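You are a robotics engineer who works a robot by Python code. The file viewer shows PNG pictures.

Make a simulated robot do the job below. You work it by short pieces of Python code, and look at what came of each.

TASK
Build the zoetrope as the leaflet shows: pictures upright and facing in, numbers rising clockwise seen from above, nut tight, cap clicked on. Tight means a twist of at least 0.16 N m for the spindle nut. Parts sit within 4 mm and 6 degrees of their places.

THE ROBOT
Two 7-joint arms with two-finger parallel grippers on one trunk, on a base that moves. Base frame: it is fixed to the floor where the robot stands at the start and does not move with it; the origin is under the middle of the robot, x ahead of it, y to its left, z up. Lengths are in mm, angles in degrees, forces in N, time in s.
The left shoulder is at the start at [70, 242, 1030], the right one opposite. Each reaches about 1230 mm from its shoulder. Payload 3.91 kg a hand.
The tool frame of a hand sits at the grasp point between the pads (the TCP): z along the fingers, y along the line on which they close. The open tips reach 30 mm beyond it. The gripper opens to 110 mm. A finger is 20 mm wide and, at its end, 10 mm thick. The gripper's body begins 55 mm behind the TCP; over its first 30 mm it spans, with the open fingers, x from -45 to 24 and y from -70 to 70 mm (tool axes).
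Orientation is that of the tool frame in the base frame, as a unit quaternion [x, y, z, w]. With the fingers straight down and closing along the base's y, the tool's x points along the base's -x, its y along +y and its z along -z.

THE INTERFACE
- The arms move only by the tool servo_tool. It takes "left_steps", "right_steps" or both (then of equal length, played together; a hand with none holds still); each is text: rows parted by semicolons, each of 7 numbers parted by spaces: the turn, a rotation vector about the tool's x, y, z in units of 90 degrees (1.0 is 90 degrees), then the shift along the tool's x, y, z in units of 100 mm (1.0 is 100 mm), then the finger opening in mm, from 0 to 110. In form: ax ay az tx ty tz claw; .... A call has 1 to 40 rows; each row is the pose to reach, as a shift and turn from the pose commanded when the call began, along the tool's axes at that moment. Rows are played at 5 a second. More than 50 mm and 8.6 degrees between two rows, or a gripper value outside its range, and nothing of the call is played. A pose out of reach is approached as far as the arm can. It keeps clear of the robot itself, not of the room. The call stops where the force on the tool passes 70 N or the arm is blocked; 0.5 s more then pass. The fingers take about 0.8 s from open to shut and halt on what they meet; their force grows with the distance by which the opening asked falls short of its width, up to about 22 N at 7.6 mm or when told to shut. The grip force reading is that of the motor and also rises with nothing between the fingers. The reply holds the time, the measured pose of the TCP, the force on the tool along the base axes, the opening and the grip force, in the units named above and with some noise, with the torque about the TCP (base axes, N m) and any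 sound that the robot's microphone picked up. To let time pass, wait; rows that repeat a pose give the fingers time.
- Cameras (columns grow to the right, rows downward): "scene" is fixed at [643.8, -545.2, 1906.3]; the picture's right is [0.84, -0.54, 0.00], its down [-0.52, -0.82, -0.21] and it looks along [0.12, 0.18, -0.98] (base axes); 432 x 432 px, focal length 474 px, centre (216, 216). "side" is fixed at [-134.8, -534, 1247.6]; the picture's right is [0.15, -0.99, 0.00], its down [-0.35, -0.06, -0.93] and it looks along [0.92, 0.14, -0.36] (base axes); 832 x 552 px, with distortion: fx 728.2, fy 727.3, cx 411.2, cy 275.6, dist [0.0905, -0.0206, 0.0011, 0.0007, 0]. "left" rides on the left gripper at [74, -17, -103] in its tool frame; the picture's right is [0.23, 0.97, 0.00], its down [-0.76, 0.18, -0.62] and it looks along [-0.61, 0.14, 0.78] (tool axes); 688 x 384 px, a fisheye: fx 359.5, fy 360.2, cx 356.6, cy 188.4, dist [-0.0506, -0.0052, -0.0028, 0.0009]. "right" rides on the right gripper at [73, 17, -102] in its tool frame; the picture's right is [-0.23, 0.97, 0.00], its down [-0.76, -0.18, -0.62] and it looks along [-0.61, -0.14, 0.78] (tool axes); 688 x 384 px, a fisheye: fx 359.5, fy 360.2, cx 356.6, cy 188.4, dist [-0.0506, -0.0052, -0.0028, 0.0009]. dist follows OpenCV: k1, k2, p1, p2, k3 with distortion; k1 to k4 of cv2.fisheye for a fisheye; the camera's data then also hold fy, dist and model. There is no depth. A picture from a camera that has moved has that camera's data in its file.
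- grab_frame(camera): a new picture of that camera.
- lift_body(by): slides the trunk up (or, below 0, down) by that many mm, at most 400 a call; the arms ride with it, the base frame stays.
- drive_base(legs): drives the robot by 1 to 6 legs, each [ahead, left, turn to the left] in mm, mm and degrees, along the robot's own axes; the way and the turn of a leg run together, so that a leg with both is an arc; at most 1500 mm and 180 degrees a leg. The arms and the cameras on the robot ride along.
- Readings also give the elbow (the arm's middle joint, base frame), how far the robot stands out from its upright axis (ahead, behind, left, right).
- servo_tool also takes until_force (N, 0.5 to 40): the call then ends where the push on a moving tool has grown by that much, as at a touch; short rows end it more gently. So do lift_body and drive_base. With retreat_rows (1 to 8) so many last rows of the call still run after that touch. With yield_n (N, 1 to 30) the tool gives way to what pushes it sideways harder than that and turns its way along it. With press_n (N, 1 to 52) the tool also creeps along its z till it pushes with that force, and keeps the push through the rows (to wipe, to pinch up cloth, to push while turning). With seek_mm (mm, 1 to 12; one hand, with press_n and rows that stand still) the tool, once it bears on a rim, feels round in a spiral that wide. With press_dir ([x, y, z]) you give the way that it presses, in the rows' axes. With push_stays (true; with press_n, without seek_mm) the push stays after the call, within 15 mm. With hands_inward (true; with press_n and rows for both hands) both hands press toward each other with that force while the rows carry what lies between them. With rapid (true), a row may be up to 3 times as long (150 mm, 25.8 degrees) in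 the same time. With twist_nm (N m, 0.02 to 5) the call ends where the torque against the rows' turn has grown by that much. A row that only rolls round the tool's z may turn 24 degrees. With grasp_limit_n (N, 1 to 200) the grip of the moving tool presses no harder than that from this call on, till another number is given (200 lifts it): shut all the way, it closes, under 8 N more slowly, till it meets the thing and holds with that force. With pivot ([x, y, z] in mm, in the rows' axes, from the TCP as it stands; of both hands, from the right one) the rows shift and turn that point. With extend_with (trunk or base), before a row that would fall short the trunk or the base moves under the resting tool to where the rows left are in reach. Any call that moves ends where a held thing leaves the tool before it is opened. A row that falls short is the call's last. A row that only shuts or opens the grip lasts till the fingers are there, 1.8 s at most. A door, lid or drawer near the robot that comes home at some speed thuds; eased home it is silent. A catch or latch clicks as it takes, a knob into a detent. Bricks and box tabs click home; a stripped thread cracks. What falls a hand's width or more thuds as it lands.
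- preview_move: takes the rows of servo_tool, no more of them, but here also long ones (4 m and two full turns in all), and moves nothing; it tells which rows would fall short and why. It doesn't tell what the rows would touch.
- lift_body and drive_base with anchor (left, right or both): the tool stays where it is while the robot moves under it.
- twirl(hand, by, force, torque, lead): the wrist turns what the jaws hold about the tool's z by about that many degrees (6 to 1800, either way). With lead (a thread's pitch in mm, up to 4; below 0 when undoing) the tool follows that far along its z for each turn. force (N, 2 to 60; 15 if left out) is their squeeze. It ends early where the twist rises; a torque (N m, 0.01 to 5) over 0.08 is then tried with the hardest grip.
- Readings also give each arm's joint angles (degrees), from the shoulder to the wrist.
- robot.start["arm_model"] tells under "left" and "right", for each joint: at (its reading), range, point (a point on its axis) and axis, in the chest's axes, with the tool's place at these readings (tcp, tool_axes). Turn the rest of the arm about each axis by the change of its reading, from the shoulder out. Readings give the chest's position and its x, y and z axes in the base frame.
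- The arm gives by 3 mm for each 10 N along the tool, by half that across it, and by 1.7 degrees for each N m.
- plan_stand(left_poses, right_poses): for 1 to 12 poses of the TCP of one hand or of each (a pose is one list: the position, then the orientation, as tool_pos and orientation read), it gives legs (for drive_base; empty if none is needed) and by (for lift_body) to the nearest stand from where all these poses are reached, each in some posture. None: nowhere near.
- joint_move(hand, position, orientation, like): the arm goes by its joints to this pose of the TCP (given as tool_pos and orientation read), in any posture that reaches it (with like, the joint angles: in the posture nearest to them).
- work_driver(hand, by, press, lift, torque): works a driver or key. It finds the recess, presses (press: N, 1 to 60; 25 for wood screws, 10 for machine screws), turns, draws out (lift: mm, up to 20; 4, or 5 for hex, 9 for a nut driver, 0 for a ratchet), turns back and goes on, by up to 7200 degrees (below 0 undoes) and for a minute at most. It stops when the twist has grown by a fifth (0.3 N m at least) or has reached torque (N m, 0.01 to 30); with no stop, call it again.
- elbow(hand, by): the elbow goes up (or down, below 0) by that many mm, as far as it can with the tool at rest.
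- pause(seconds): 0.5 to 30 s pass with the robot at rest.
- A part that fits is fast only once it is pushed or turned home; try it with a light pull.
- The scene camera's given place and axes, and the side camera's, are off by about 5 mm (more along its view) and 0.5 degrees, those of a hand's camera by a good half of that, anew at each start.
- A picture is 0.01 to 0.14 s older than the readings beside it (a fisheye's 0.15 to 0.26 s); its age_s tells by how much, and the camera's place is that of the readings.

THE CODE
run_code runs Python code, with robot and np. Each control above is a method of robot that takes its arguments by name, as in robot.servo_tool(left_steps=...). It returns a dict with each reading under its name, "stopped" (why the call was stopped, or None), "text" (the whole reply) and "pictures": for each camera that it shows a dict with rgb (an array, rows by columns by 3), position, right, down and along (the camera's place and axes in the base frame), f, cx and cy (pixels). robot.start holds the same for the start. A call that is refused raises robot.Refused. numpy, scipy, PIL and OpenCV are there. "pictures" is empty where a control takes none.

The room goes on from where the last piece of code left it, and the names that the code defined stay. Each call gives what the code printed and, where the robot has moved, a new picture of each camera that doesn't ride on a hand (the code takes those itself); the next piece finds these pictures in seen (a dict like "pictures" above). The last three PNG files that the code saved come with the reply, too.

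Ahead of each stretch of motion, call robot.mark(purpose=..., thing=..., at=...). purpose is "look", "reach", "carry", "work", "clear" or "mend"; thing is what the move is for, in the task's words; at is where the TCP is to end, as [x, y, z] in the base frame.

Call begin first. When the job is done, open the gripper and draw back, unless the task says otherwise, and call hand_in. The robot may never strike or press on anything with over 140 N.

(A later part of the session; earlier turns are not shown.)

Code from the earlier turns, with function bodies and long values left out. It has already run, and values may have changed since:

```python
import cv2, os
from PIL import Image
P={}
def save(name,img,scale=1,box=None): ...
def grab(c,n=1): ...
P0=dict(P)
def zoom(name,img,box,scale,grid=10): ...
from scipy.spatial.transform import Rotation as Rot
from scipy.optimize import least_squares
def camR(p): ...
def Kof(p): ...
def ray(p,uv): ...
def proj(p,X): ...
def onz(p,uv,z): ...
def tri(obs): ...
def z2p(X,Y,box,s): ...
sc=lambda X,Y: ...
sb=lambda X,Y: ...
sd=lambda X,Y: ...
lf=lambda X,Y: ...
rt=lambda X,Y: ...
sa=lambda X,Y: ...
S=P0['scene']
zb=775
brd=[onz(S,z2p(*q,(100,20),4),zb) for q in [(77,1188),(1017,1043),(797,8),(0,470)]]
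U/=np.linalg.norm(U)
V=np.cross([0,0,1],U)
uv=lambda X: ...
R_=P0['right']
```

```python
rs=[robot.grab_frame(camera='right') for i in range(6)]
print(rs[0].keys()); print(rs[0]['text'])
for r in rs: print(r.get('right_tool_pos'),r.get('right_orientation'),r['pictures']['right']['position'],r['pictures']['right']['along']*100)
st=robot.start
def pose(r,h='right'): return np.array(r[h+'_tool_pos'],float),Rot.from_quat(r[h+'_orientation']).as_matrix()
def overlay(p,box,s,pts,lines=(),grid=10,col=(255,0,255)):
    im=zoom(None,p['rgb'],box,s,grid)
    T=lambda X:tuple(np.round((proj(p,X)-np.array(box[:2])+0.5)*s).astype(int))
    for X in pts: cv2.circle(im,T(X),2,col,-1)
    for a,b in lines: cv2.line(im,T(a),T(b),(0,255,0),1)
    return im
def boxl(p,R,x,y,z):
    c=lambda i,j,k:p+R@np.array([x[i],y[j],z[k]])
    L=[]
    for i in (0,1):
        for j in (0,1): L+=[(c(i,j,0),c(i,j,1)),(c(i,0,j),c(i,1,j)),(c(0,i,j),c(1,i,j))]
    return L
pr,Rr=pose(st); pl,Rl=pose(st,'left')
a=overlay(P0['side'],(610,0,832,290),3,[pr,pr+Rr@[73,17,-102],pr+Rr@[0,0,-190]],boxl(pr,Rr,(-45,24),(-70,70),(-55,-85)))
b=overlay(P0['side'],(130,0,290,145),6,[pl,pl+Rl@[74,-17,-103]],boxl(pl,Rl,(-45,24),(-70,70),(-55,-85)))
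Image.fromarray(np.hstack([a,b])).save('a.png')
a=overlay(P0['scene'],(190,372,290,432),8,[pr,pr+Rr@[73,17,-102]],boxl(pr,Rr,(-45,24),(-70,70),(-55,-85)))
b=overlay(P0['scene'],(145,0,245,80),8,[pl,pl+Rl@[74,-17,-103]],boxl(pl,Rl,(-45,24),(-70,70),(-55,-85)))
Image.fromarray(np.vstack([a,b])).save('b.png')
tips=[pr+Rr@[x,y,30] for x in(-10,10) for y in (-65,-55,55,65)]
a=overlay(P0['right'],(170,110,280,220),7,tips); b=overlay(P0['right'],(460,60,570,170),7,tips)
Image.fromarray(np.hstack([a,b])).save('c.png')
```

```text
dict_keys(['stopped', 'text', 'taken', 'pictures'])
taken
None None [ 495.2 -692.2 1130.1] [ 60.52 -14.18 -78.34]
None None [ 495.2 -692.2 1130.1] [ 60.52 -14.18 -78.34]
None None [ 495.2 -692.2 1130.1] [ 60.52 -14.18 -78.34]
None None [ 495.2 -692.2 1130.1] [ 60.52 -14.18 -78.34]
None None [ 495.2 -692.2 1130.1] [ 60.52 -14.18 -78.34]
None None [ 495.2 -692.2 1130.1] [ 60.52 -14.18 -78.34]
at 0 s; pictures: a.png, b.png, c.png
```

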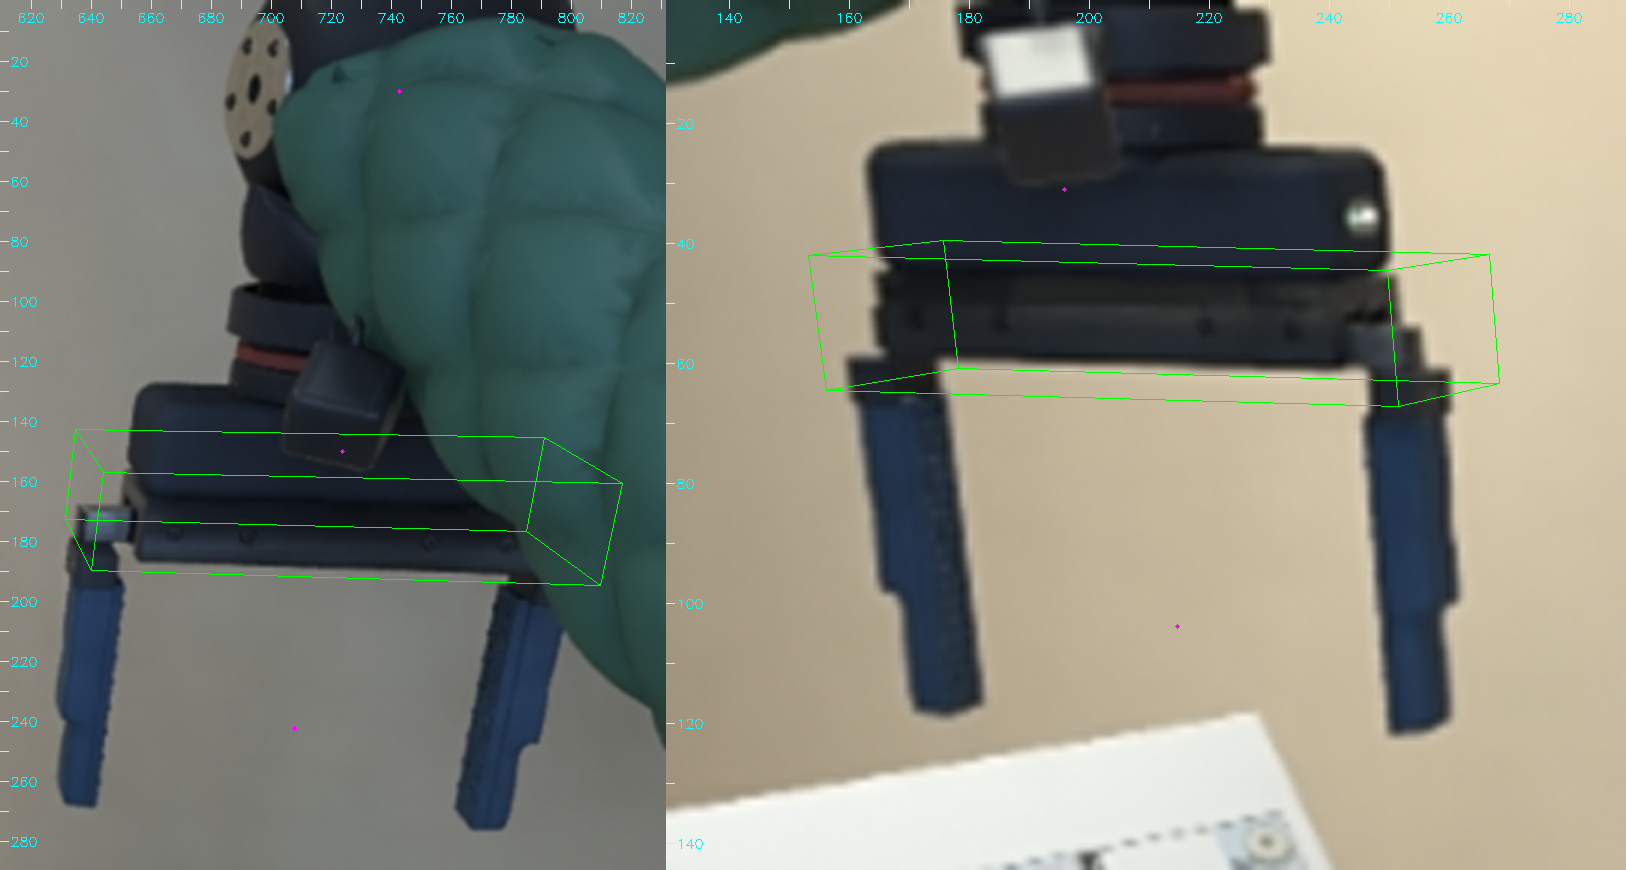

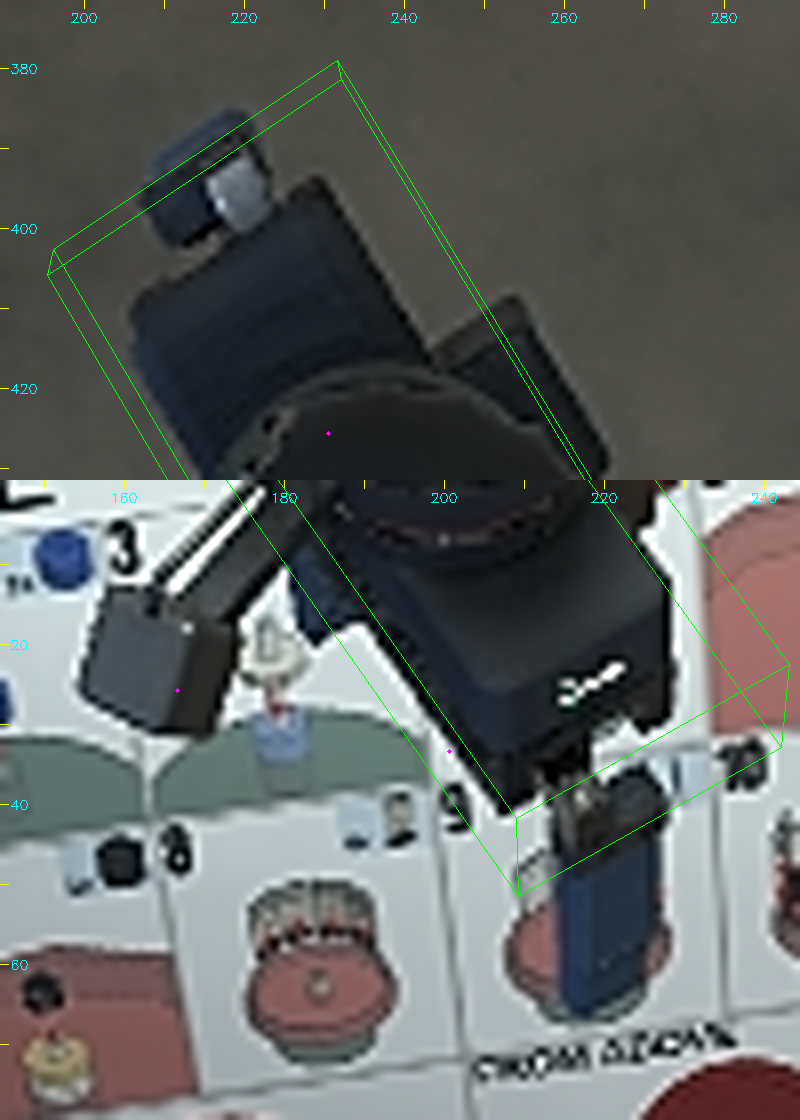

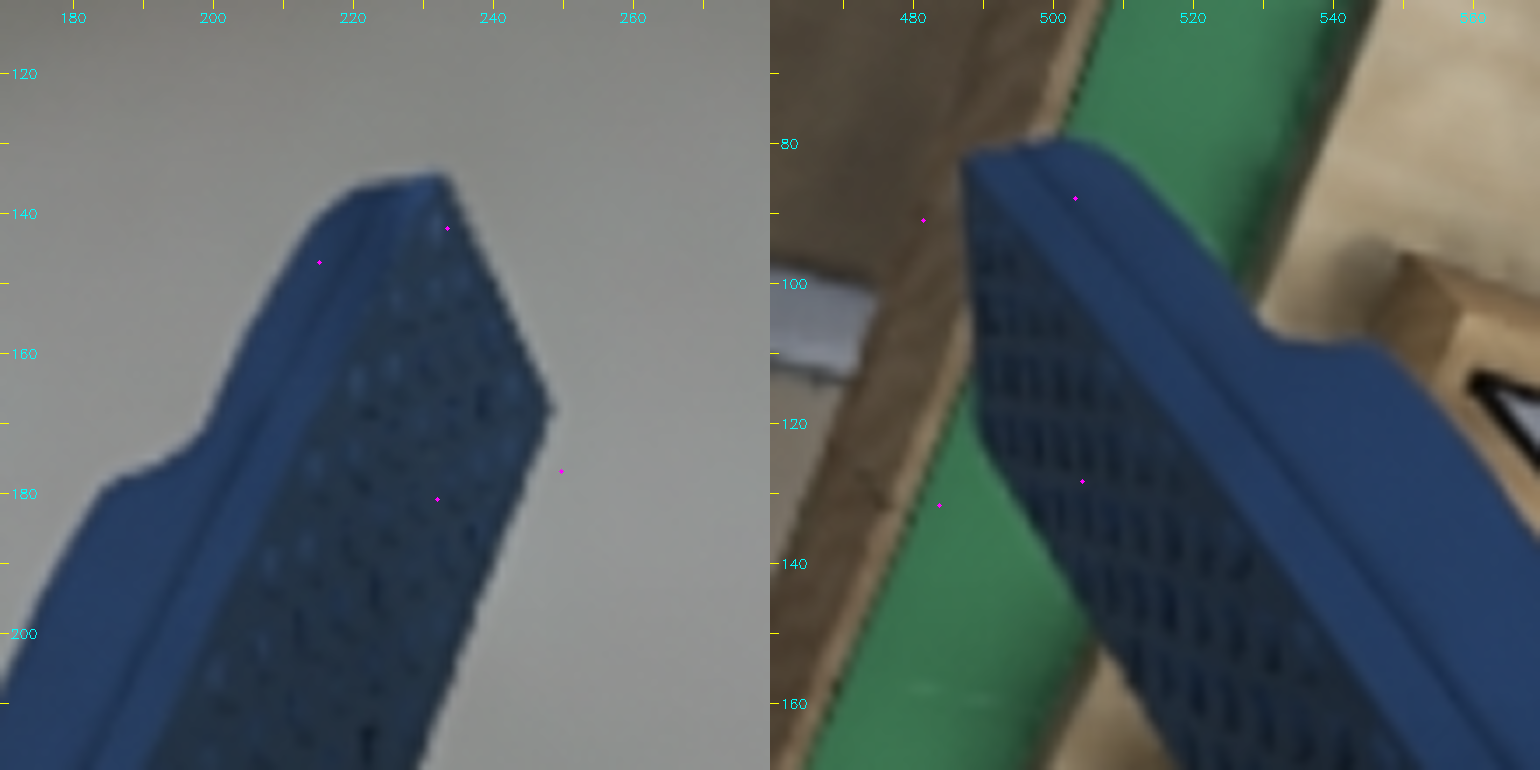

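```python
AM=st['arm_model']
Z=np.array([0,0,1.])
def W(u,v,z): return U*u+V*v+Z*z
def Rz(a): return Rot.from_euler('z',a,degrees=True).as_matrix()
R0=np.diag([-1.,1,-1])
YU=np.degrees(np.arctan2(U[1],U[0]))
def Rd(yaw,lx=0,ly=0):
    # fingers down; yaw in the base frame; then leans about tool x, y
    return Rz(yaw)@R0@Rot.from_euler('xy',[lx,ly],degrees=True).as_matrix()
def fk(h,q,chest=(np.zeros(3),np.eye(3))):
    m=AM[h]; R=np.eye(3); t=np.zeros(3); pts=[]
    for i in range(7):
        a=np.array(m['axis'][i]); a=a/np.linalg.norm(a); p=np.array(m['point'][i])
        pts.append(R@p+t)
        Ri=Rot.from_rotvec(a*np.radians(q[i]-m['at'][i])).as_matrix()
        t=t+R@(p-Ri@p); R=R@Ri
    T=R@np.array(m['tcp'])+t; Rt=R@np.array(m['tool_axes']).T
    c,C=chest
    return C@T+c,C@Rt,np.array(pts)@C.T+c
def ik(h,p,R,chest,q0,w=0.02,elb=None):
    rg=np.array(AM[h]['range'])
    def f(q):
        T,Rt,pts=fk(h,q,chest)
        e=[T-p,Rot.from_matrix(Rt@R.T).as_rotvec()*300,w*(q-q0)]
        if elb is not None: e.append([0.05*(pts[3][2]-elb)])
        return np.concatenate(e)
    s=least_squares(f,np.clip(q0,rg[:,0]+3,rg[:,1]-3),bounds=(rg[:,0]+2,rg[:,1]-2))
    return s.x,np.linalg.norm(s.fun[:6]),fk(h,s.x,chest)[2]
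ch0=(np.array(st['chest position']),np.array(st['chest axes']).T)
print(fk('right',st['right_joint angles'],ch0)[0],fk('left',st['left_joint angles'],ch0)[0])
def leafdist(X):
    u,v,z=uv(X); a=np.array([300,777.]); d=np.array([0.447,0.894]); s=np.clip((np.array([v,z])-a)@d,0,310)
    return np.hypot(np.linalg.norm(np.array([v,z])-a-s*d),max(0,u-1029,615-u))
tests=dict(blue=(W(1028,-162,808),Rd(YU,0,0)),w1=(W(1083,-44,807),Rd(YU)),drum=(W(684,-89,812),Rd(YU)),spin=(W(688,155,860),Rd(YU)),spinhi=(W(688,155,1060),Rd(YU)),
  w2=(W(1105,428,807),Rd(YU+90)),w2b=(W(1105,428,807),Rd(YU+45)),cap=(W(1069,334,808),Rd(YU+45)))
for (u0,v0,hd,dz) in [(200,0,0,100),(200,0,0,200),(240,0,0,150),(200,-80,0,150),(200,-80,10,150)]:
    ch=(W(u0,v0,1029+dz)+Rz(hd)@[9,-6,0],Rz(hd))
    print('stand',u0,v0,hd,dz,ch[0])
    for n,(p,R) in tests.items():
        q,e,pts=ik('right',p,R,ch,np.array(st['right_joint angles']))
        d=min(leafdist(pts[5]+(pts[3]-pts[5])*s) for s in np.linspace(0,1,30))
        print('  ',n,np.round(q),round(e,1),'elbow',np.round(uv(pts[3])),'leaf',round(d))
```

```text
[ 560.05 -704.64 1036.22] [ 896.33  -74.19 1108.13]
stand 200 0 0 100 [ 191.96  -86.79 1129.  ]
   blue [  25.   52.  -18.  107.   60. -111.   50.] 0.0 elbow [ 698. -503.  839.] leaf 512
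   w1 [  38.   40.  -27.   97.   53. -113.   51.] 0.0 elbow [ 763. -387.  822.] leaf 410
   drum [ 49.  69. -67. 142.  73. -91.  94.] 41.2 elbow [ 725. -575.  999.] leaf 430
   spin [  53.   34.  -62.  133.   70. -113.  111.] 0.0 elbow [ 825. -290.  867.] leaf 252
   spinhi [  77.   33.  -61.  132.   97. -113.  121.] 0.0 elbow [ 895. -255. 1051.] leaf 345
   w2 [ 66.   2. -51.  49.  47. -99. -32.] 0.0 elbow [822.  19. 940.] leaf 48
   w2b [  65.    1.  -47.   49.   43. -101.   12.] 0.0 elbow [815.  26. 930.] leaf 46
   cap [  57.   12.  -46.   70.   46. -108.   18.] 0.0 elbow [823. -82. 868.] leaf 79
stand 200 0 0 200 [ 191.96  -86.79 1229.  ]
   blue [  20.   49.  -19.  103.   54. -103.   47.] 0.0 elbow [ 670. -499.  906.] leaf 512
   w1 [  32.   38.  -27.   93.   48. -106.   47.] 0.0 elbow [ 733. -384.  885.] leaf 410
   drum [  -4.   46.  -20.  142.   45. -111.   74.] 1.5 elbow [ 528. -538.  846.] leaf 448
   spin [  38.   32.  -59.  130.   55. -113.  102.] 0.0 elbow [ 754. -309.  875.] leaf 252
   spinhi [  65.   34.  -62.  134.   84. -113.  118.] 0.0 elbow [ 870. -270. 1058.] leaf 345
   w2 [ 62.  -0. -51.  42.  44. -92. -34.] 0.0 elbow [ 801.   31. 1006.] leaf 48
   w2b [ 61.  -1. -47.  42.  40. -93.   9.] 0.0 elbow [794.  36. 998.] leaf 46
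   cap [  53.   11.  -46.   66.   42. -101.   15.] 0.0 elbow [799. -82. 931.] leaf 79
stand 240 0 0 150 [ 228.55 -102.94 1179.  ]
   blue [  18.   52.  -17.  111.   58. -107.   52.] 0.0 elbow [ 703. -522.  872.] leaf 512
   w1 [  31.   40.  -26.  101.   51. -111.   52.] 0.0 elbow [ 770. -402.  842.] leaf 410
   drum [ 48.  68. -78. 142.  65. -87.  97.] 52.6 elbow [ 768. -566. 1034.] leaf 421
   spin [  47.   32.  -65.  135.   63. -113.  113.] 0.0 elbow [ 836. -288.  871.] leaf 252
   spinhi [  72.   31.  -63.  136.   92. -113.  126.] 0.0 elbow [ 927. -238. 1053.] leaf 345
   w2 [ 61.   3. -52.  55.  46. -99. -28.] 0.0 elbow [850.   0. 946.] leaf 53
   w2b [  60.    2.  -48.   55.   42. -100.   16.] 0.0 elbow [840.   8. 934.] leaf 51
   cap [  52.   12.  -46.   75.   44. -107.   20.] 0.0 elbow [842. -96. 880.] leaf 79
stand 200 -80 0 150 [ 159.64 -159.97 1179.  ]
   blue [  28.   44.  -23.  104.   53. -110.   52.] 0.0 elbow [ 712. -519.  847.] leaf 512
   w1 [  39.   33.  -30.   92.   47. -111.   52.] 0.0 elbow [ 767. -401.  844.] leaf 410
   drum [  19.   47.  -40.  142.   54. -113.   91.] 0.0 elbow [ 659. -557.  827.] leaf 449
   spin [  50.   25.  -65.  124.   62. -113.  109.] 0.0 elbow [ 806. -297.  871.] leaf 252
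   spinhi [  73.   25.  -65.  126.   88. -113.  120.] 0.0 elbow [ 889. -260. 1056.] leaf 345
   w2 [ 73. -13. -48.  18.  42. -87. -40.] 0.1 elbow [ 765.   65. 1053.] leaf 43
   w2b [ 72. -13. -46.  18.  40. -87.   4.] 0.1 elbow [ 764.   66. 1052.] leaf 43
   cap [  59.    3.  -48.   57.   42. -101.   15.] 0.0 elbow [803. -85. 930.] leaf 79
stand 200 -80 10 150 [ 160.55 -158.32 1179.  ]
   blue [  13.   56.  -12.  109.   60. -104.   57.] 0.0 elbow [ 733. -553.  893.] leaf 512
   w1 [  29.   44.  -21.   98.   52. -109.   56.] 0.0 elbow [ 789. -424.  857.] leaf 410
   drum [ 31.  67. -57. 142.  64. -93. 102.] 31.3 elbow [ 783. -569.  992.] leaf 429
   spin [  45.   35.  -58.  129.   62. -113.  112.] 0.0 elbow [ 835. -289.  871.] leaf 252
   spinhi [  71.   36.  -61.  131.   90. -113.  125.] 0.0 elbow [ 920. -243. 1055.] leaf 345
   w2 [ 65.   6. -48.  43.  45. -95. -31.] 0.0 elbow [827.  12. 980.] leaf 51
   w2b [ 64.   5. -44.  43.  42. -96.  13.] 0.0 elbow [821.  17. 972.] leaf 50
   cap [  55.   16.  -43.   67.   44. -104.   20.] 0.0 elbow [835. -98. 903.] leaf 79
at 0 s; pictures: none, as the robot has not moved
```

```python
def elbrange(h,p,R,ch,q0):
    out=[]
    for e in (700,1000,1150,1300,1600):
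        q,er,pts=ik(h,p,R,ch,q0,w=0.005,elb=e)
        if er<2: out.append((q,pts))
    return out
tests['w2']=(W(1102,425,807),Rd(YU+90,0,8)); print(uv(tests['w2'][1][:,2]),uv(tests['w2'][1][:,0]))
for (u0,v0,hd,dz) in [(230,0,0,300),(260,0,0,380),(260,-60,0,330)]:
    ch=(W(u0,v0,1029+dz)+Rz(hd)@[9,-6,0],Rz(hd))
    print('stand',u0,v0,hd,dz,ch[0])
    for n,(p,R) in tests.items():
        if n in('w1','w2b'): continue
        o=elbrange('right',p,R,ch,np.array(st['right_joint angles']))
        for q,pts in ([o[0],o[len(o)//2],o[-1]] if o else []):
            d=min(leafdist(pts[5]+(pts[3]-pts[5])*s) for s in np.linspace(0,1,30))
            print('  ',n,np.round(q),'elbow',np.round(uv(pts[3])),'leaf',round(d))
```

```text
[-0.   -0.14 -0.99] [-0.   -0.99  0.14]
stand 230 0 0 300 [ 219.4  -98.9 1329. ]
   blue [   9.   18.    9.  101.   18. -113.   19.] elbow [ 577. -306.  834.] leaf 512
   blue [ 42.  65. -66. 101.  67. -74.  59.] elbow [ 755. -553. 1150.] leaf 512
   blue [ 100.   56. -145.  101.   87.  -43.   67.] elbow [ 862. -463. 1363.] leaf 512
   drum [ -20.   19.   -7.  137.   17. -113.   45.] elbow [ 339. -413.  838.] leaf 449
   drum [ 43.  66. -90. 137.  45. -76. 100.] elbow [ 745. -564. 1149.] leaf 449
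   drum [  90.   53. -145.  137.   44.  -56.  122.] elbow [ 876. -438. 1306.] leaf 449
   spin [  21.   27.  -53.  126.   37. -113.   90.] elbow [ 668. -316.  881.] leaf 252
   spin [  67.   36. -103.  126.   60.  -81.  119.] elbow [ 894. -290. 1150.] leaf 252
   spin [ 105.   12. -145.  126.   68.  -40.  141.] elbow [ 907.  -67. 1442.] leaf 252
   spinhi [  53.   33.  -64.  135.   70. -113.  115.] elbow [ 856. -280. 1064.] leaf 345
   spinhi [  65.   36.  -76.  135.   75. -103.  119.] elbow [ 894. -290. 1150.] leaf 345
   spinhi [ 123.   20. -136.  135.   93.  -45.  125.] elbow [ 862. -158. 1600.] leaf 345
   w2 [ 52. -15. -11.  35.  -6. -94. -48.] elbow [ 732.  114. 1043.] leaf 21
   w2 [ 70.  -1. -92.  34.  77. -80. -28.] elbow [ 837.   56. 1149.] leaf 42
   w2 [  84.   -8. -145.   35.  131.  -63.  -32.] elbow [ 834.  108. 1246.] leaf 41
   cap [  37.   -9.  -11.   64.    0. -102.   -7.] elbow [678.  28. 928.] leaf 79
   cap [ 69.  17. -93.  64.  77. -73.  28.] elbow [ 896. -111. 1150.] leaf 79
   cap [  93.    4. -145.   64.  126.  -45.   22.] elbow [ 895.    8. 1337.] leaf 80
stand 260 0 0 380 [ 246.85 -111.02 1409.  ]
   blue [   8.    3.   21.   99.    0. -108.    3.] elbow [ 541. -189.  883.] leaf 500
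   blue [ 25.  59. -52.  99.  58. -75.  57.] elbow [ 743. -544. 1150.] leaf 512
   blue [  92.   53. -145.   99.   81.  -37.   73.] elbow [ 907. -437. 1399.] leaf 512
   drum [ -27.   -1.    2.  131.    0. -105.   22.] elbow [ 228. -273.  912.] leaf 449
   drum [ 22.  61. -76. 131.  36. -76.  97.] elbow [ 717. -566. 1149.] leaf 449
   drum [  80.   48. -145.  131.   35.  -54.  130.] elbow [ 917. -397. 1321.] leaf 449
   spin [   2.   16.  -40.  122.   15. -113.   70.] elbow [ 519. -288.  886.] leaf 252
   spin [  56.   35. -101.  122.   50.  -81.  117.] elbow [ 886. -294. 1150.] leaf 252
   spin [  95.   11. -145.  122.   58.  -43.  147.] elbow [ 944.  -49. 1429.] leaf 252
   spinhi [  42.   31.  -65.  135.   58. -113.  112.] elbow [ 832. -291. 1070.] leaf 345
   spinhi [  54.   35.  -77.  135.   63. -103.  118.] elbow [ 886. -293. 1150.] leaf 345
   spinhi [ 113.   17. -137.  135.   79.  -46.  137.] elbow [ 924. -115. 1599.] leaf 345
   w2 [ 50. -16. -13.  29.  -5. -87. -46.] elbow [ 748.  115. 1108.] leaf 26
   w2 [ 59.  -5. -67.  29.  49. -81. -32.] elbow [ 816.   71. 1150.] leaf 38
   w2 [  76.  -10. -145.   29.  129.  -62.  -32.] elbow [ 839.  118. 1260.] leaf 42
   cap [ 33.  -9. -13.  62.   0. -96.  -6.] elbow [681.  17. 985.] leaf 79
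   cap [ 60.  15. -84.  61.  66. -74.  27.] elbow [ 889. -108. 1150.] leaf 79
   cap [  87.    3. -145.   62.  122.  -42.   25.] elbow [ 918.   19. 1357.] leaf 80
stand 260 -60 0 330 [ 222.61 -165.91 1359.  ]
   blue [  10.    3.   15.  102.    0. -113.    9.] elbow [ 559. -234.  837.] leaf 512
   blue [ 42.  60. -69. 102.  63. -74.  65.] elbow [ 800. -581. 1150.] leaf 512
   blue [  97.   49. -145.  102.   84.  -41.   77.] elbow [ 920. -467. 1380.] leaf 512
   drum [ -22.    3.   -8.  134.    0. -113.   32.] elbow [ 283. -343.  845.] leaf 449
   drum [  51.   56. -102.  134.   42.  -76.  110.] elbow [ 827. -545. 1149.] leaf 449
   drum [  87.   39. -145.  134.   42.  -55.  136.] elbow [ 947. -380. 1313.] leaf 449
   spin [  20.   20.  -55.  121.   31. -113.   90.] elbow [ 669. -317.  883.] leaf 252
   spin [  65.   28. -103.  121.   58.  -81.  122.] elbow [ 921. -277. 1150.] leaf 252
   spin [ 103.    2. -145.  121.   70.  -37.  146.] elbow [ 907.  -33. 1459.] leaf 252
   spinhi [  52.   25.  -69.  131.   65. -113.  118.] elbow [ 876. -272. 1066.] leaf 345
   spinhi [  63.   28.  -79.  131.   71. -103.  122.] elbow [ 921. -277. 1150.] leaf 345
   spinhi [ 119.   12. -132.  131.   92.  -45.  131.] elbow [ 895. -138. 1600.] leaf 345
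   cap [ 38. -12. -14.  58.   0. -98.  -3.] elbow [699.  -3. 969.] leaf 79
   cap [ 66.  11. -91.  58.  73. -74.  29.] elbow [ 900. -112. 1150.] leaf 79
   cap [  89.   -2. -145.   58.  127.  -46.   23.] elbow [ 901.   -2. 1330.] leaf 80
at 0 s; pictures: none, as the robot has not moved
```

```python
def rect(p,O,a,b,w,h,s):
    xs,ys=np.meshgrid(np.arange(0,w,1/s),np.arange(0,h,1/s))
    X=O+xs.reshape(-1,1)*a+ys.reshape(-1,1)*b
    q=proj(p,X).astype(np.float32)
    return cv2.remap(p['rgb'],q[:,0].reshape(xs.shape),q[:,1].reshape(xs.shape),cv2.INTER_CUBIC)
up=V*0.447+Z*0.894
O=W(610,300,777)+up*310
Image.fromarray(rect(P0['left'],O,U,-up,430,320,3.6)).save('a.png')
Image.fromarray(rect(grab('side',10),O,U,-up,430,320,3.6)).save('b.png')
```

```text
at 0 s; pictures: a.png, b.png
```

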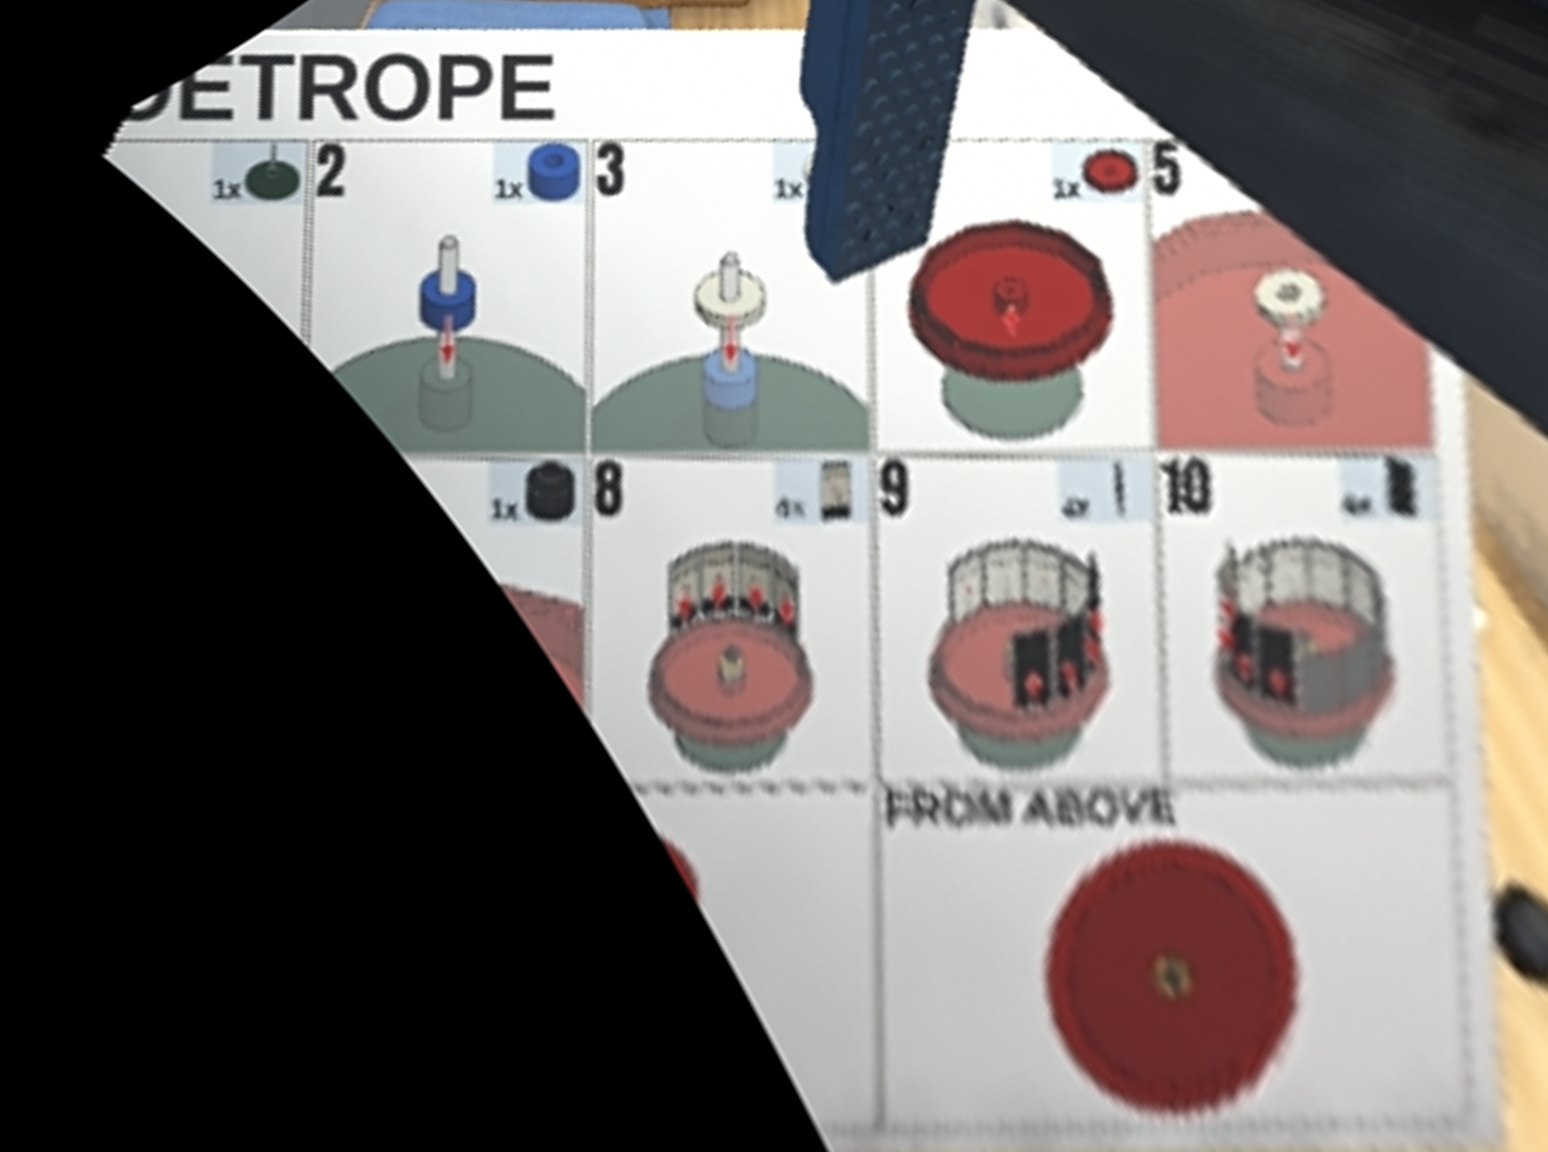

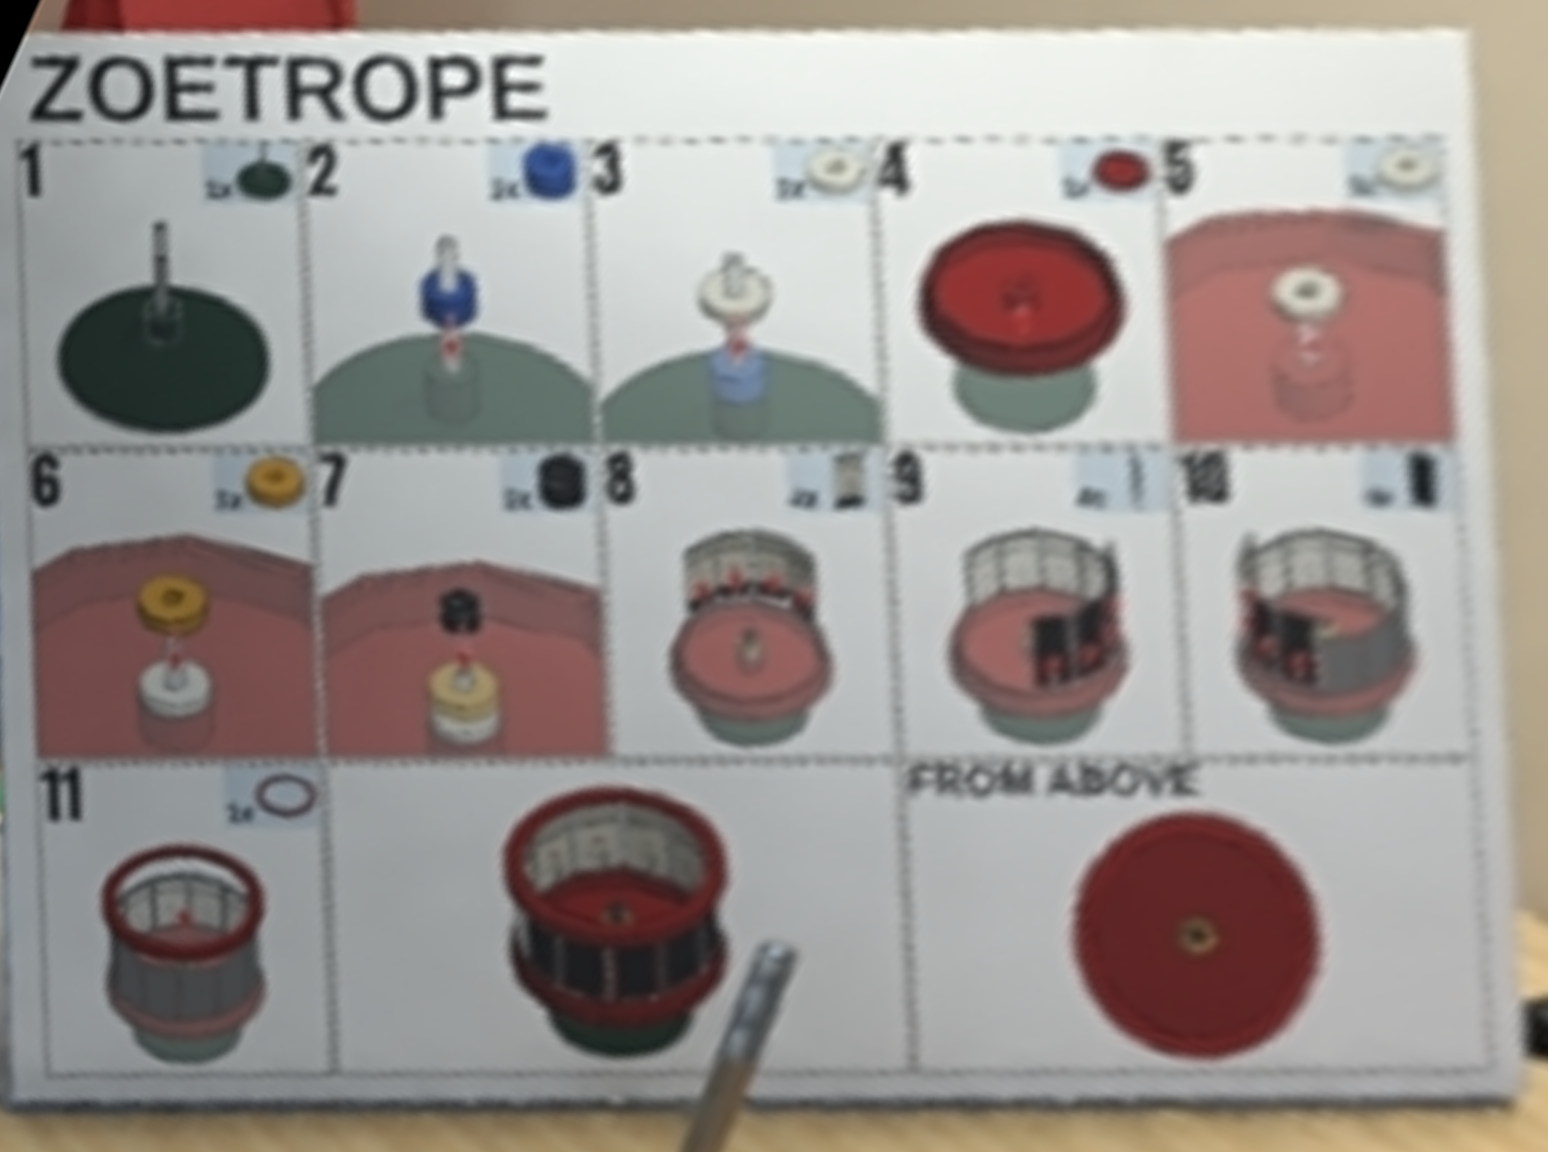

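```python
from scipy.spatial.transform import Slerp
last=dict(st)
def upd(r):
    global last
    for k,v in r.items():
        if k not in('pictures',): last[k]=v
    return r
def rep(r,h='right',extra=True):
    p,R=pose(r,h)
    yaw=np.degrees(np.arctan2(-R[1,0],-R[0,0]))-YU
    print(f"t={r['time_s']} {h} uvz={uv(p)} yaw={yaw:.2f} zax={np.degrees(uv(R[:,2])[:2])} w={r[h+'_width']} g={r[h+'_grip_force']} F={uv(np.array(r[h+'_wrist_force']))} T={r[h+'_torque']} stop={r['stopped']}")
    if extra: print('   q',r[h+'_joint angles'],'elbow',np.round(uv(np.array(r[h+'_elbow']))),'chest z',r['chest position'][2])
    known=('time_s','left_','right_','trunk','robot x','stands','chest')
    o=[l for l in r['text'].split('\n') if not l.startswith(known)]
    if o: print('   ',o)
def rows_txt(p0,R0_,seq):
    out=[]; prev=np.zeros(3)
    for p,R,w in seq:
        rv=Rot.from_matrix(R0_.T@R).as_rotvec(degrees=True); n=np.linalg.norm(rv)
        if n>1e-6:
            alt=rv*(n-360)/n
            if np.linalg.norm(alt-prev)<np.linalg.norm(rv-prev): rv=alt
        prev=rv
        t=R0_.T@(p-p0)
        out.append(' '.join(f'{x:.5f}' for x in [*(rv/90),*(t/100)])+f' {w:.2f}')
    return '; '.join(out)
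def plan(p0,R0_,w0,wps,v=42,wv=7.8,rad=40,n=None,vend=None):
    # wps: (pos,R or None,opening or None); corners rounded; eased ends. None is filled in by distance.
    Ps=[p0]+[np.array(w[0],float) for w in wps]
    dense=[Ps[0]]; idx=[0]
    for i in range(1,len(Ps)):
        a=dense[-1]; b=Ps[i]
        if i<len(Ps)-1:
            c=Ps[i+1]; la=np.linalg.norm(b-Ps[i-1]); lc=np.linalg.norm(c-b)
            r=min(rad,la*0.5,lc*0.5)
            s=b+(Ps[i-1]-b)/max(la,1e-6)*r; e=b+(c-b)/max(lc,1e-6)*r
            dense+=list(a+(s-a)*np.linspace(0,1,41)[1:,None])
            t=np.linspace(0,1,21)[1:,None]; cur=(1-t)**2*s+2*t*(1-t)*b+t*t*e
            idx.append(len(dense)+9); dense+=list(cur)
        else:
            dense+=list(a+(b-a)*np.linspace(0,1,41)[1:,None]); idx.append(len(dense)-1)
    D=np.array(dense); s=np.r_[0,np.cumsum(np.linalg.norm(np.diff(D,axis=0),axis=1)+1e-4)]
    kR=[(0,R0_)]+[(s[idx[i+1]],w[1]) for i,w in enumerate(wps) if w[1] is not None]
    if kR[-1][0]<s[-1]: kR.append((s[-1],kR[-1][1]))
    kW=[(0,w0)]+[(s[idx[i+1]],w[2]) for i,w in enumerate(wps) if w[2] is not None]
    sl=Slerp([k[0] for k in kR],Rot.from_matrix([k[1] for k in kR])); RR=sl(s)
    ang=np.degrees((RR[:-1].inv()*RR[1:]).magnitude())
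    c=np.r_[0,np.cumsum(np.maximum(np.diff(s)/v,ang/wv))]; T=c[-1]
    ramp=min(2.0,max(T,0.5))
    N=n or max(2,int(np.ceil(T+ramp)))
    tt=np.linspace(0,N,N*20+1); vel=np.minimum(1,np.minimum(tt,N-tt)/min(ramp,N/2)); x=np.r_[0,np.cumsum((vel[1:]+vel[:-1])/2)]; x=x/x[-1]*T
    ss=np.minimum(np.interp(x[20::20],c,s),s[-1])
    return [(np.array([np.interp(q,s,D[:,k]) for k in range(3)]),sl(q).as_matrix(),float(np.interp(q,[k[0] for k in kW],[k[1] for k in kW]))) for q in ss]
cw={'left':110.,'right':110.}
def play(h,seq,base=None,**kw):
    p0,R0_=base or pose(last,h)
    while True:
        part,seq=seq[:40],seq[40:]
        r=upd(robot.servo_tool(**{h+'_steps':rows_txt(p0,R0_,part)},**kw)); cw[h]=part[-1][2]
        if not seq or r['stopped']: return r
        p0,R0_=part[-1][:2]
def go(h,wps,v=42,wv=7.8,rad=40,hold=0,show=True,n=None,**kw):
    p0,R0_=pose(last,h)
    seq=plan(p0,R0_,cw[h],wps,v,wv,rad,n); seq+= [seq[-1]]*hold
    r=play(h,seq,**kw)
    if show: rep(r,h)
    return r
def prev(h,wps,**k):
    p0,R0_=pose(last,h); seq=plan(p0,R0_,cw[h],wps,**k)
    print(len(seq),robot.preview_move(**{h+'_steps':rows_txt(p0,R0_,seq[:40])})['text'])
def RY(a,lx=0,ly=0): return Rd(YU+a,lx,ly)
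tg=W(400,480,1100)
prev('left',[(tg,None,None)])
robot.mark(purpose='clear',thing='left hand out of the work area',at=list(tg))
r=go('left',[(tg,None,None)])
pr,_=pose(last)
robot.mark(purpose='reach',thing='blue spacer (take a stand in reach of the parts)',at=list(pr+U*240+Z*330))
r=upd(robot.lift_body(by=330)); rep(r)
d=U*240
r=upd(robot.drive_base(legs=[[float(d[0]),float(d[1]),0]])); print(r['text'])
```

```text
14 every row is in reach
t=3.9 left uvz=[ 396.23  480.6  1101.5 ] yaw=23.71 zax=[-0.26  0.01] w=109.9 g=0.0 F=[ 0.52 -0.43  0.6 ] T=[-0.01, -0.03, 0.02] stop=None
   q [112.5, 62.3, -82.4, 124.7, -65.2, 105.9, -113.4] elbow [  17.  776. 1144.] chest z 1029.8
    ["left joints allow a turn about the tool's z of: [60.0, -290.0]"]
t=8.6 right uvz=[ 809.73 -417.72 1357.4 ] yaw=23.60 zax=[0. 0.] w=109.9 g=0.0 F=[ 0.23  0.21 -0.1 ] T=[0.0, -0.02, 0.0] stop=None
   q [15.7, 88.2, 7.5, 103.3, 93.7, -112.7, 14.4] elbow [ 417. -672. 1355.] chest z 1356.2
time_s: 11.7
left_tool_pos: [777.4, 181.1, 1431.9]
left_orientation: [0.001, 1.0, 0.002, -0.002]
left_wrist_force: [0.0, 0.6, 0.1]
left_torque: [0.02, 0.0, -0.01]
left_width: 109.9
left_grip_force: 0.1
left_joint angles: [112.6, 62.4, -82.2, 124.8, -65.0, 106.1, -113.2]
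left_elbow: [548.5, 606.7, 1470.4]
right_tool_pos: [789.9, -807.1, 1357.8]
right_orientation: [0.002, 1.0, 0.001, -0.002]
right_wrist_force: [0.7, -0.5, -0.3]
right_torque: [-0.02, 0.03, 0.0]
right_width: 109.9
right_grip_force: 0.0
right_joint angles: [15.7, 87.6, 8.1, 103.3, 93.2, -113.5, 14.4]
right_elbow: [330.7, -879.0, 1350.5]
trunk travel left (down, up): [-803.0, 137.0]
robot x, y, heading: [218.5, -95.2, 0.0]
stands out: [631.0, 270.0, 785.0, 859.0]
chest position: [227.4, -100.8, 1356.8]
chest axes: [[1.0, -0.0006, -0.0068], [0.0006, 1.0, 0.002], [0.0068, -0.002, 1.0]]
at 12 s; pictures: scene, side
```

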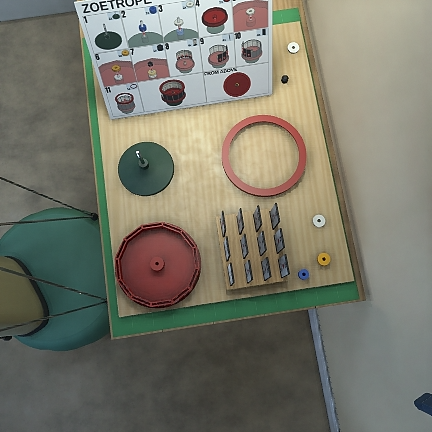

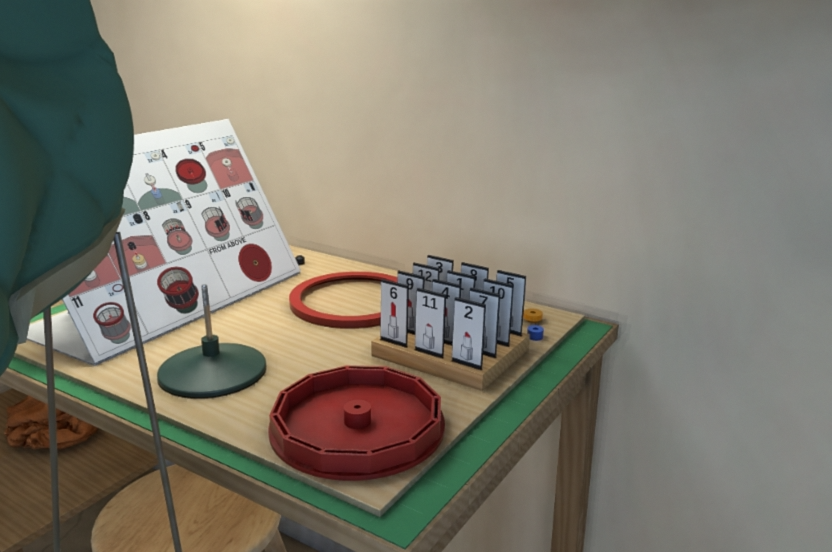

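```python
P1={c:grab(c,10) for c in ('scene','side')}
LOG={}
def shot(name,h='right',n=3):
    p=grab(h,n); p['tool']=pose(last,h); p['w']=last[h+'_width']; LOG[name]=p
    tp,tR=p['tool']
    print(name,'cam in tool',tR.T@(p['position']-tp),'rot',np.round((tR.T@camR(p))[:,2],4).tolist())
    return p
shot('hi')
robot.mark(purpose='reach',thing='blue spacer',at=list(W(1028,-162,808)))
r=go('right',[(W(1028,-185,960),RY(5),60)])
p=shot('b1'); zoom('a.png',p['rgb'],(0,0,688,384),2,20)
print(r['text'])
```

```text
hi cam in tool [  74.08   17.31 -101.87] rot [-0.6071, -0.1428, 0.7817]
t=16.1 right uvz=[1025.69 -187.14  959.4 ] yaw=4.71 zax=[ 0.03 -0.11] w=59.1 g=0.2 F=[-0.58  0.07 -0.3 ] T=[0.01, 0.03, -0.03] stop=None
   q [-55.8, 121.3, 19.9, 111.4, 93.1, -47.0, 59.9] elbow [ 823. -505. 1493.] chest z 1358.9
    ["right joints allow a turn about the tool's z of: [110.0, -230.0]"]
b1 cam in tool [  73.39   17.42 -105.66] rot [-0.6084, -0.1408, 0.781]
time_s: 16.1
left_tool_pos: [777.1, 181.1, 1431.5]
left_orientation: [0.001, 1.0, 0.001, -0.002]
left_wrist_force: [0.5, 0.7, 0.0]
left_torque: [-0.01, -0.04, 0.04]
left_width: 109.9
left_grip_force: 0.1
left_joint angles: [112.6, 62.3, -82.2, 125.1, -65.0, 106.0, -113.0]
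left_elbow: [548.1, 607.8, 1471.8]
right_tool_pos: [862.7, -585.5, 959.4]
right_orientation: [0.166, 0.986, -0.001, 0.0]
right_wrist_force: [-0.5, 0.3, -0.3]
right_torque: [0.01, 0.03, -0.03]
right_width: 59.1
right_grip_force: 0.2
right_joint angles: [-55.8, 121.3, 19.9, 111.4, 93.1, -47.0, 59.9]
right_elbow: [549.0, -794.3, 1492.6]
right joints allow a turn about the tool's z of: [110.0, -230.0]
trunk travel left (down, up): [-803.0, 137.0]
robot x, y, heading: [218.4, -95.1, 0.0]
stands out: [715.0, 270.0, 787.0, 798.0]
chest position: [227.8, -97.7, 1358.9]
chest axes: [[1.0, -0.0006, -0.0077], [0.0006, 1.0, 0.0006], [0.0077, -0.0007, 1.0]]
at 16 s; pictures: scene, side, a.png
```

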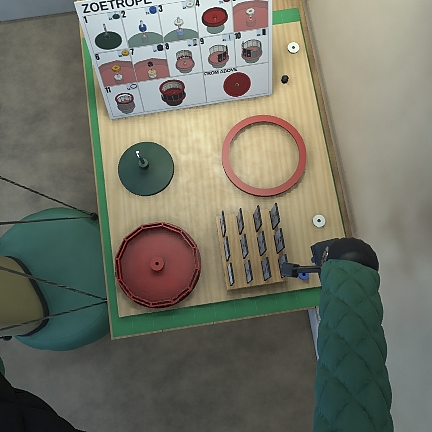

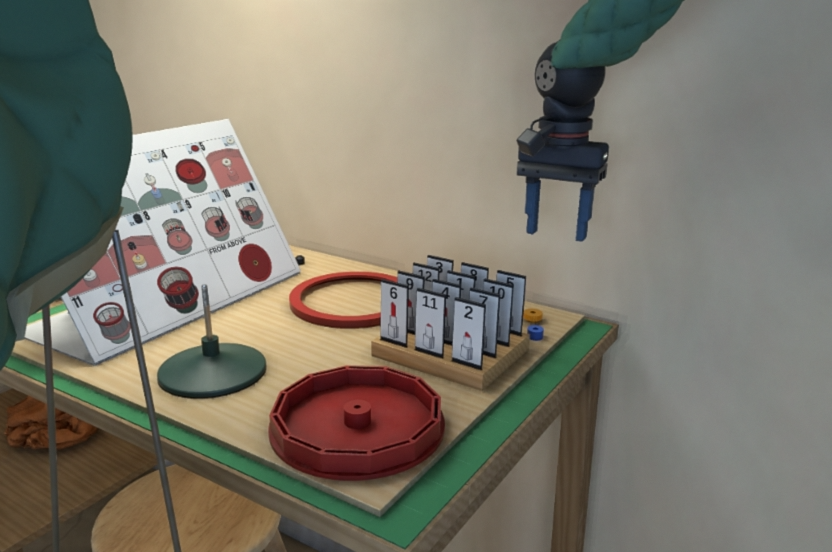

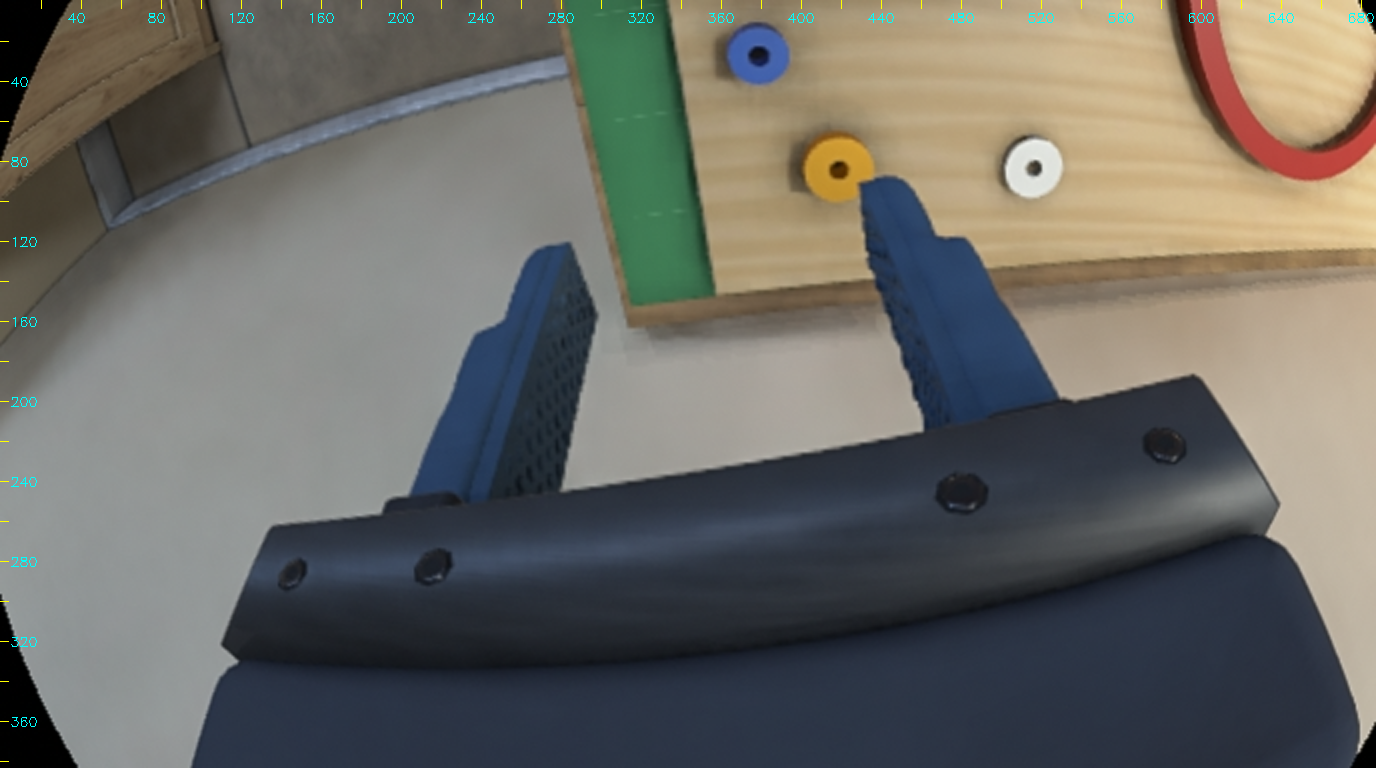

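```python
for i in range(4):
    r=upd(robot.pause(seconds=0.5)); rep(r,extra=False)
    p=robot.grab_frame(camera='right')['pictures']['right']; tp,tR=pose(r)
    print(uv(p['position']),tR.T@(p['position']-tp),(tR.T@camR(p))[:,2]*100,r['chest position'],p['age_s'])
print(uv(LOG['b1']['position']))
p=shot('b1')
```

```text
t=16.6 right uvz=[1025.94 -187.46  959.5 ] yaw=4.71 zax=[ 0.03 -0.11] w=59.1 g=0.0 F=[ 0.09  0.04 -0.5 ] T=[0.0, 0.03, -0.03] stop=None
[ 951.28 -175.83 1065.2 ] [  73.42   17.52 -105.76] [-60.83 -14.09  78.11] [227.9, -97.7, 1358.9] 0.182
t=17.1 right uvz=[1025.9  -187.37  959.5 ] yaw=4.71 zax=[ 0.03 -0.11] w=59.1 g=0.1 F=[-0.37 -0.16 -0.2 ] T=[0.01, -0.03, 0.02] stop=None
[ 951.24 -175.74 1065.1 ] [  73.42   17.52 -105.66] [-60.82 -14.08  78.12] [227.9, -97.7, 1358.9] 0.193
t=17.6 right uvz=[1025.9  -187.37  959.5 ] yaw=4.71 zax=[ 0.03 -0.11] w=59.1 g=0.0 F=[-1.03  0.09  0.5 ] T=[-0.02, 0.0, -0.01] stop=None
[ 951.24 -175.74 1065.1 ] [  73.42   17.52 -105.66] [-60.82 -14.09  78.12] [227.9, -97.7, 1358.9] 0.203
t=18.1 right uvz=[1025.9  -187.37  959.5 ] yaw=4.71 zax=[ 0.03 -0.11] w=59.1 g=0.1 F=[ 0.24 -1.53  0.4 ] T=[0.02, 0.0, -0.01] stop=None
[ 951.24 -175.74 1065.1 ] [  73.42   17.52 -105.66] [-60.82 -14.09  78.12] [227.9, -97.7, 1358.9] 0.181
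[ 951.07 -175.6  1065.  ]
b1 cam in tool [  73.42   17.52 -105.66] rot [-0.6082, -0.1409, 0.7812]
at 18 s; pictures: scene, side
```

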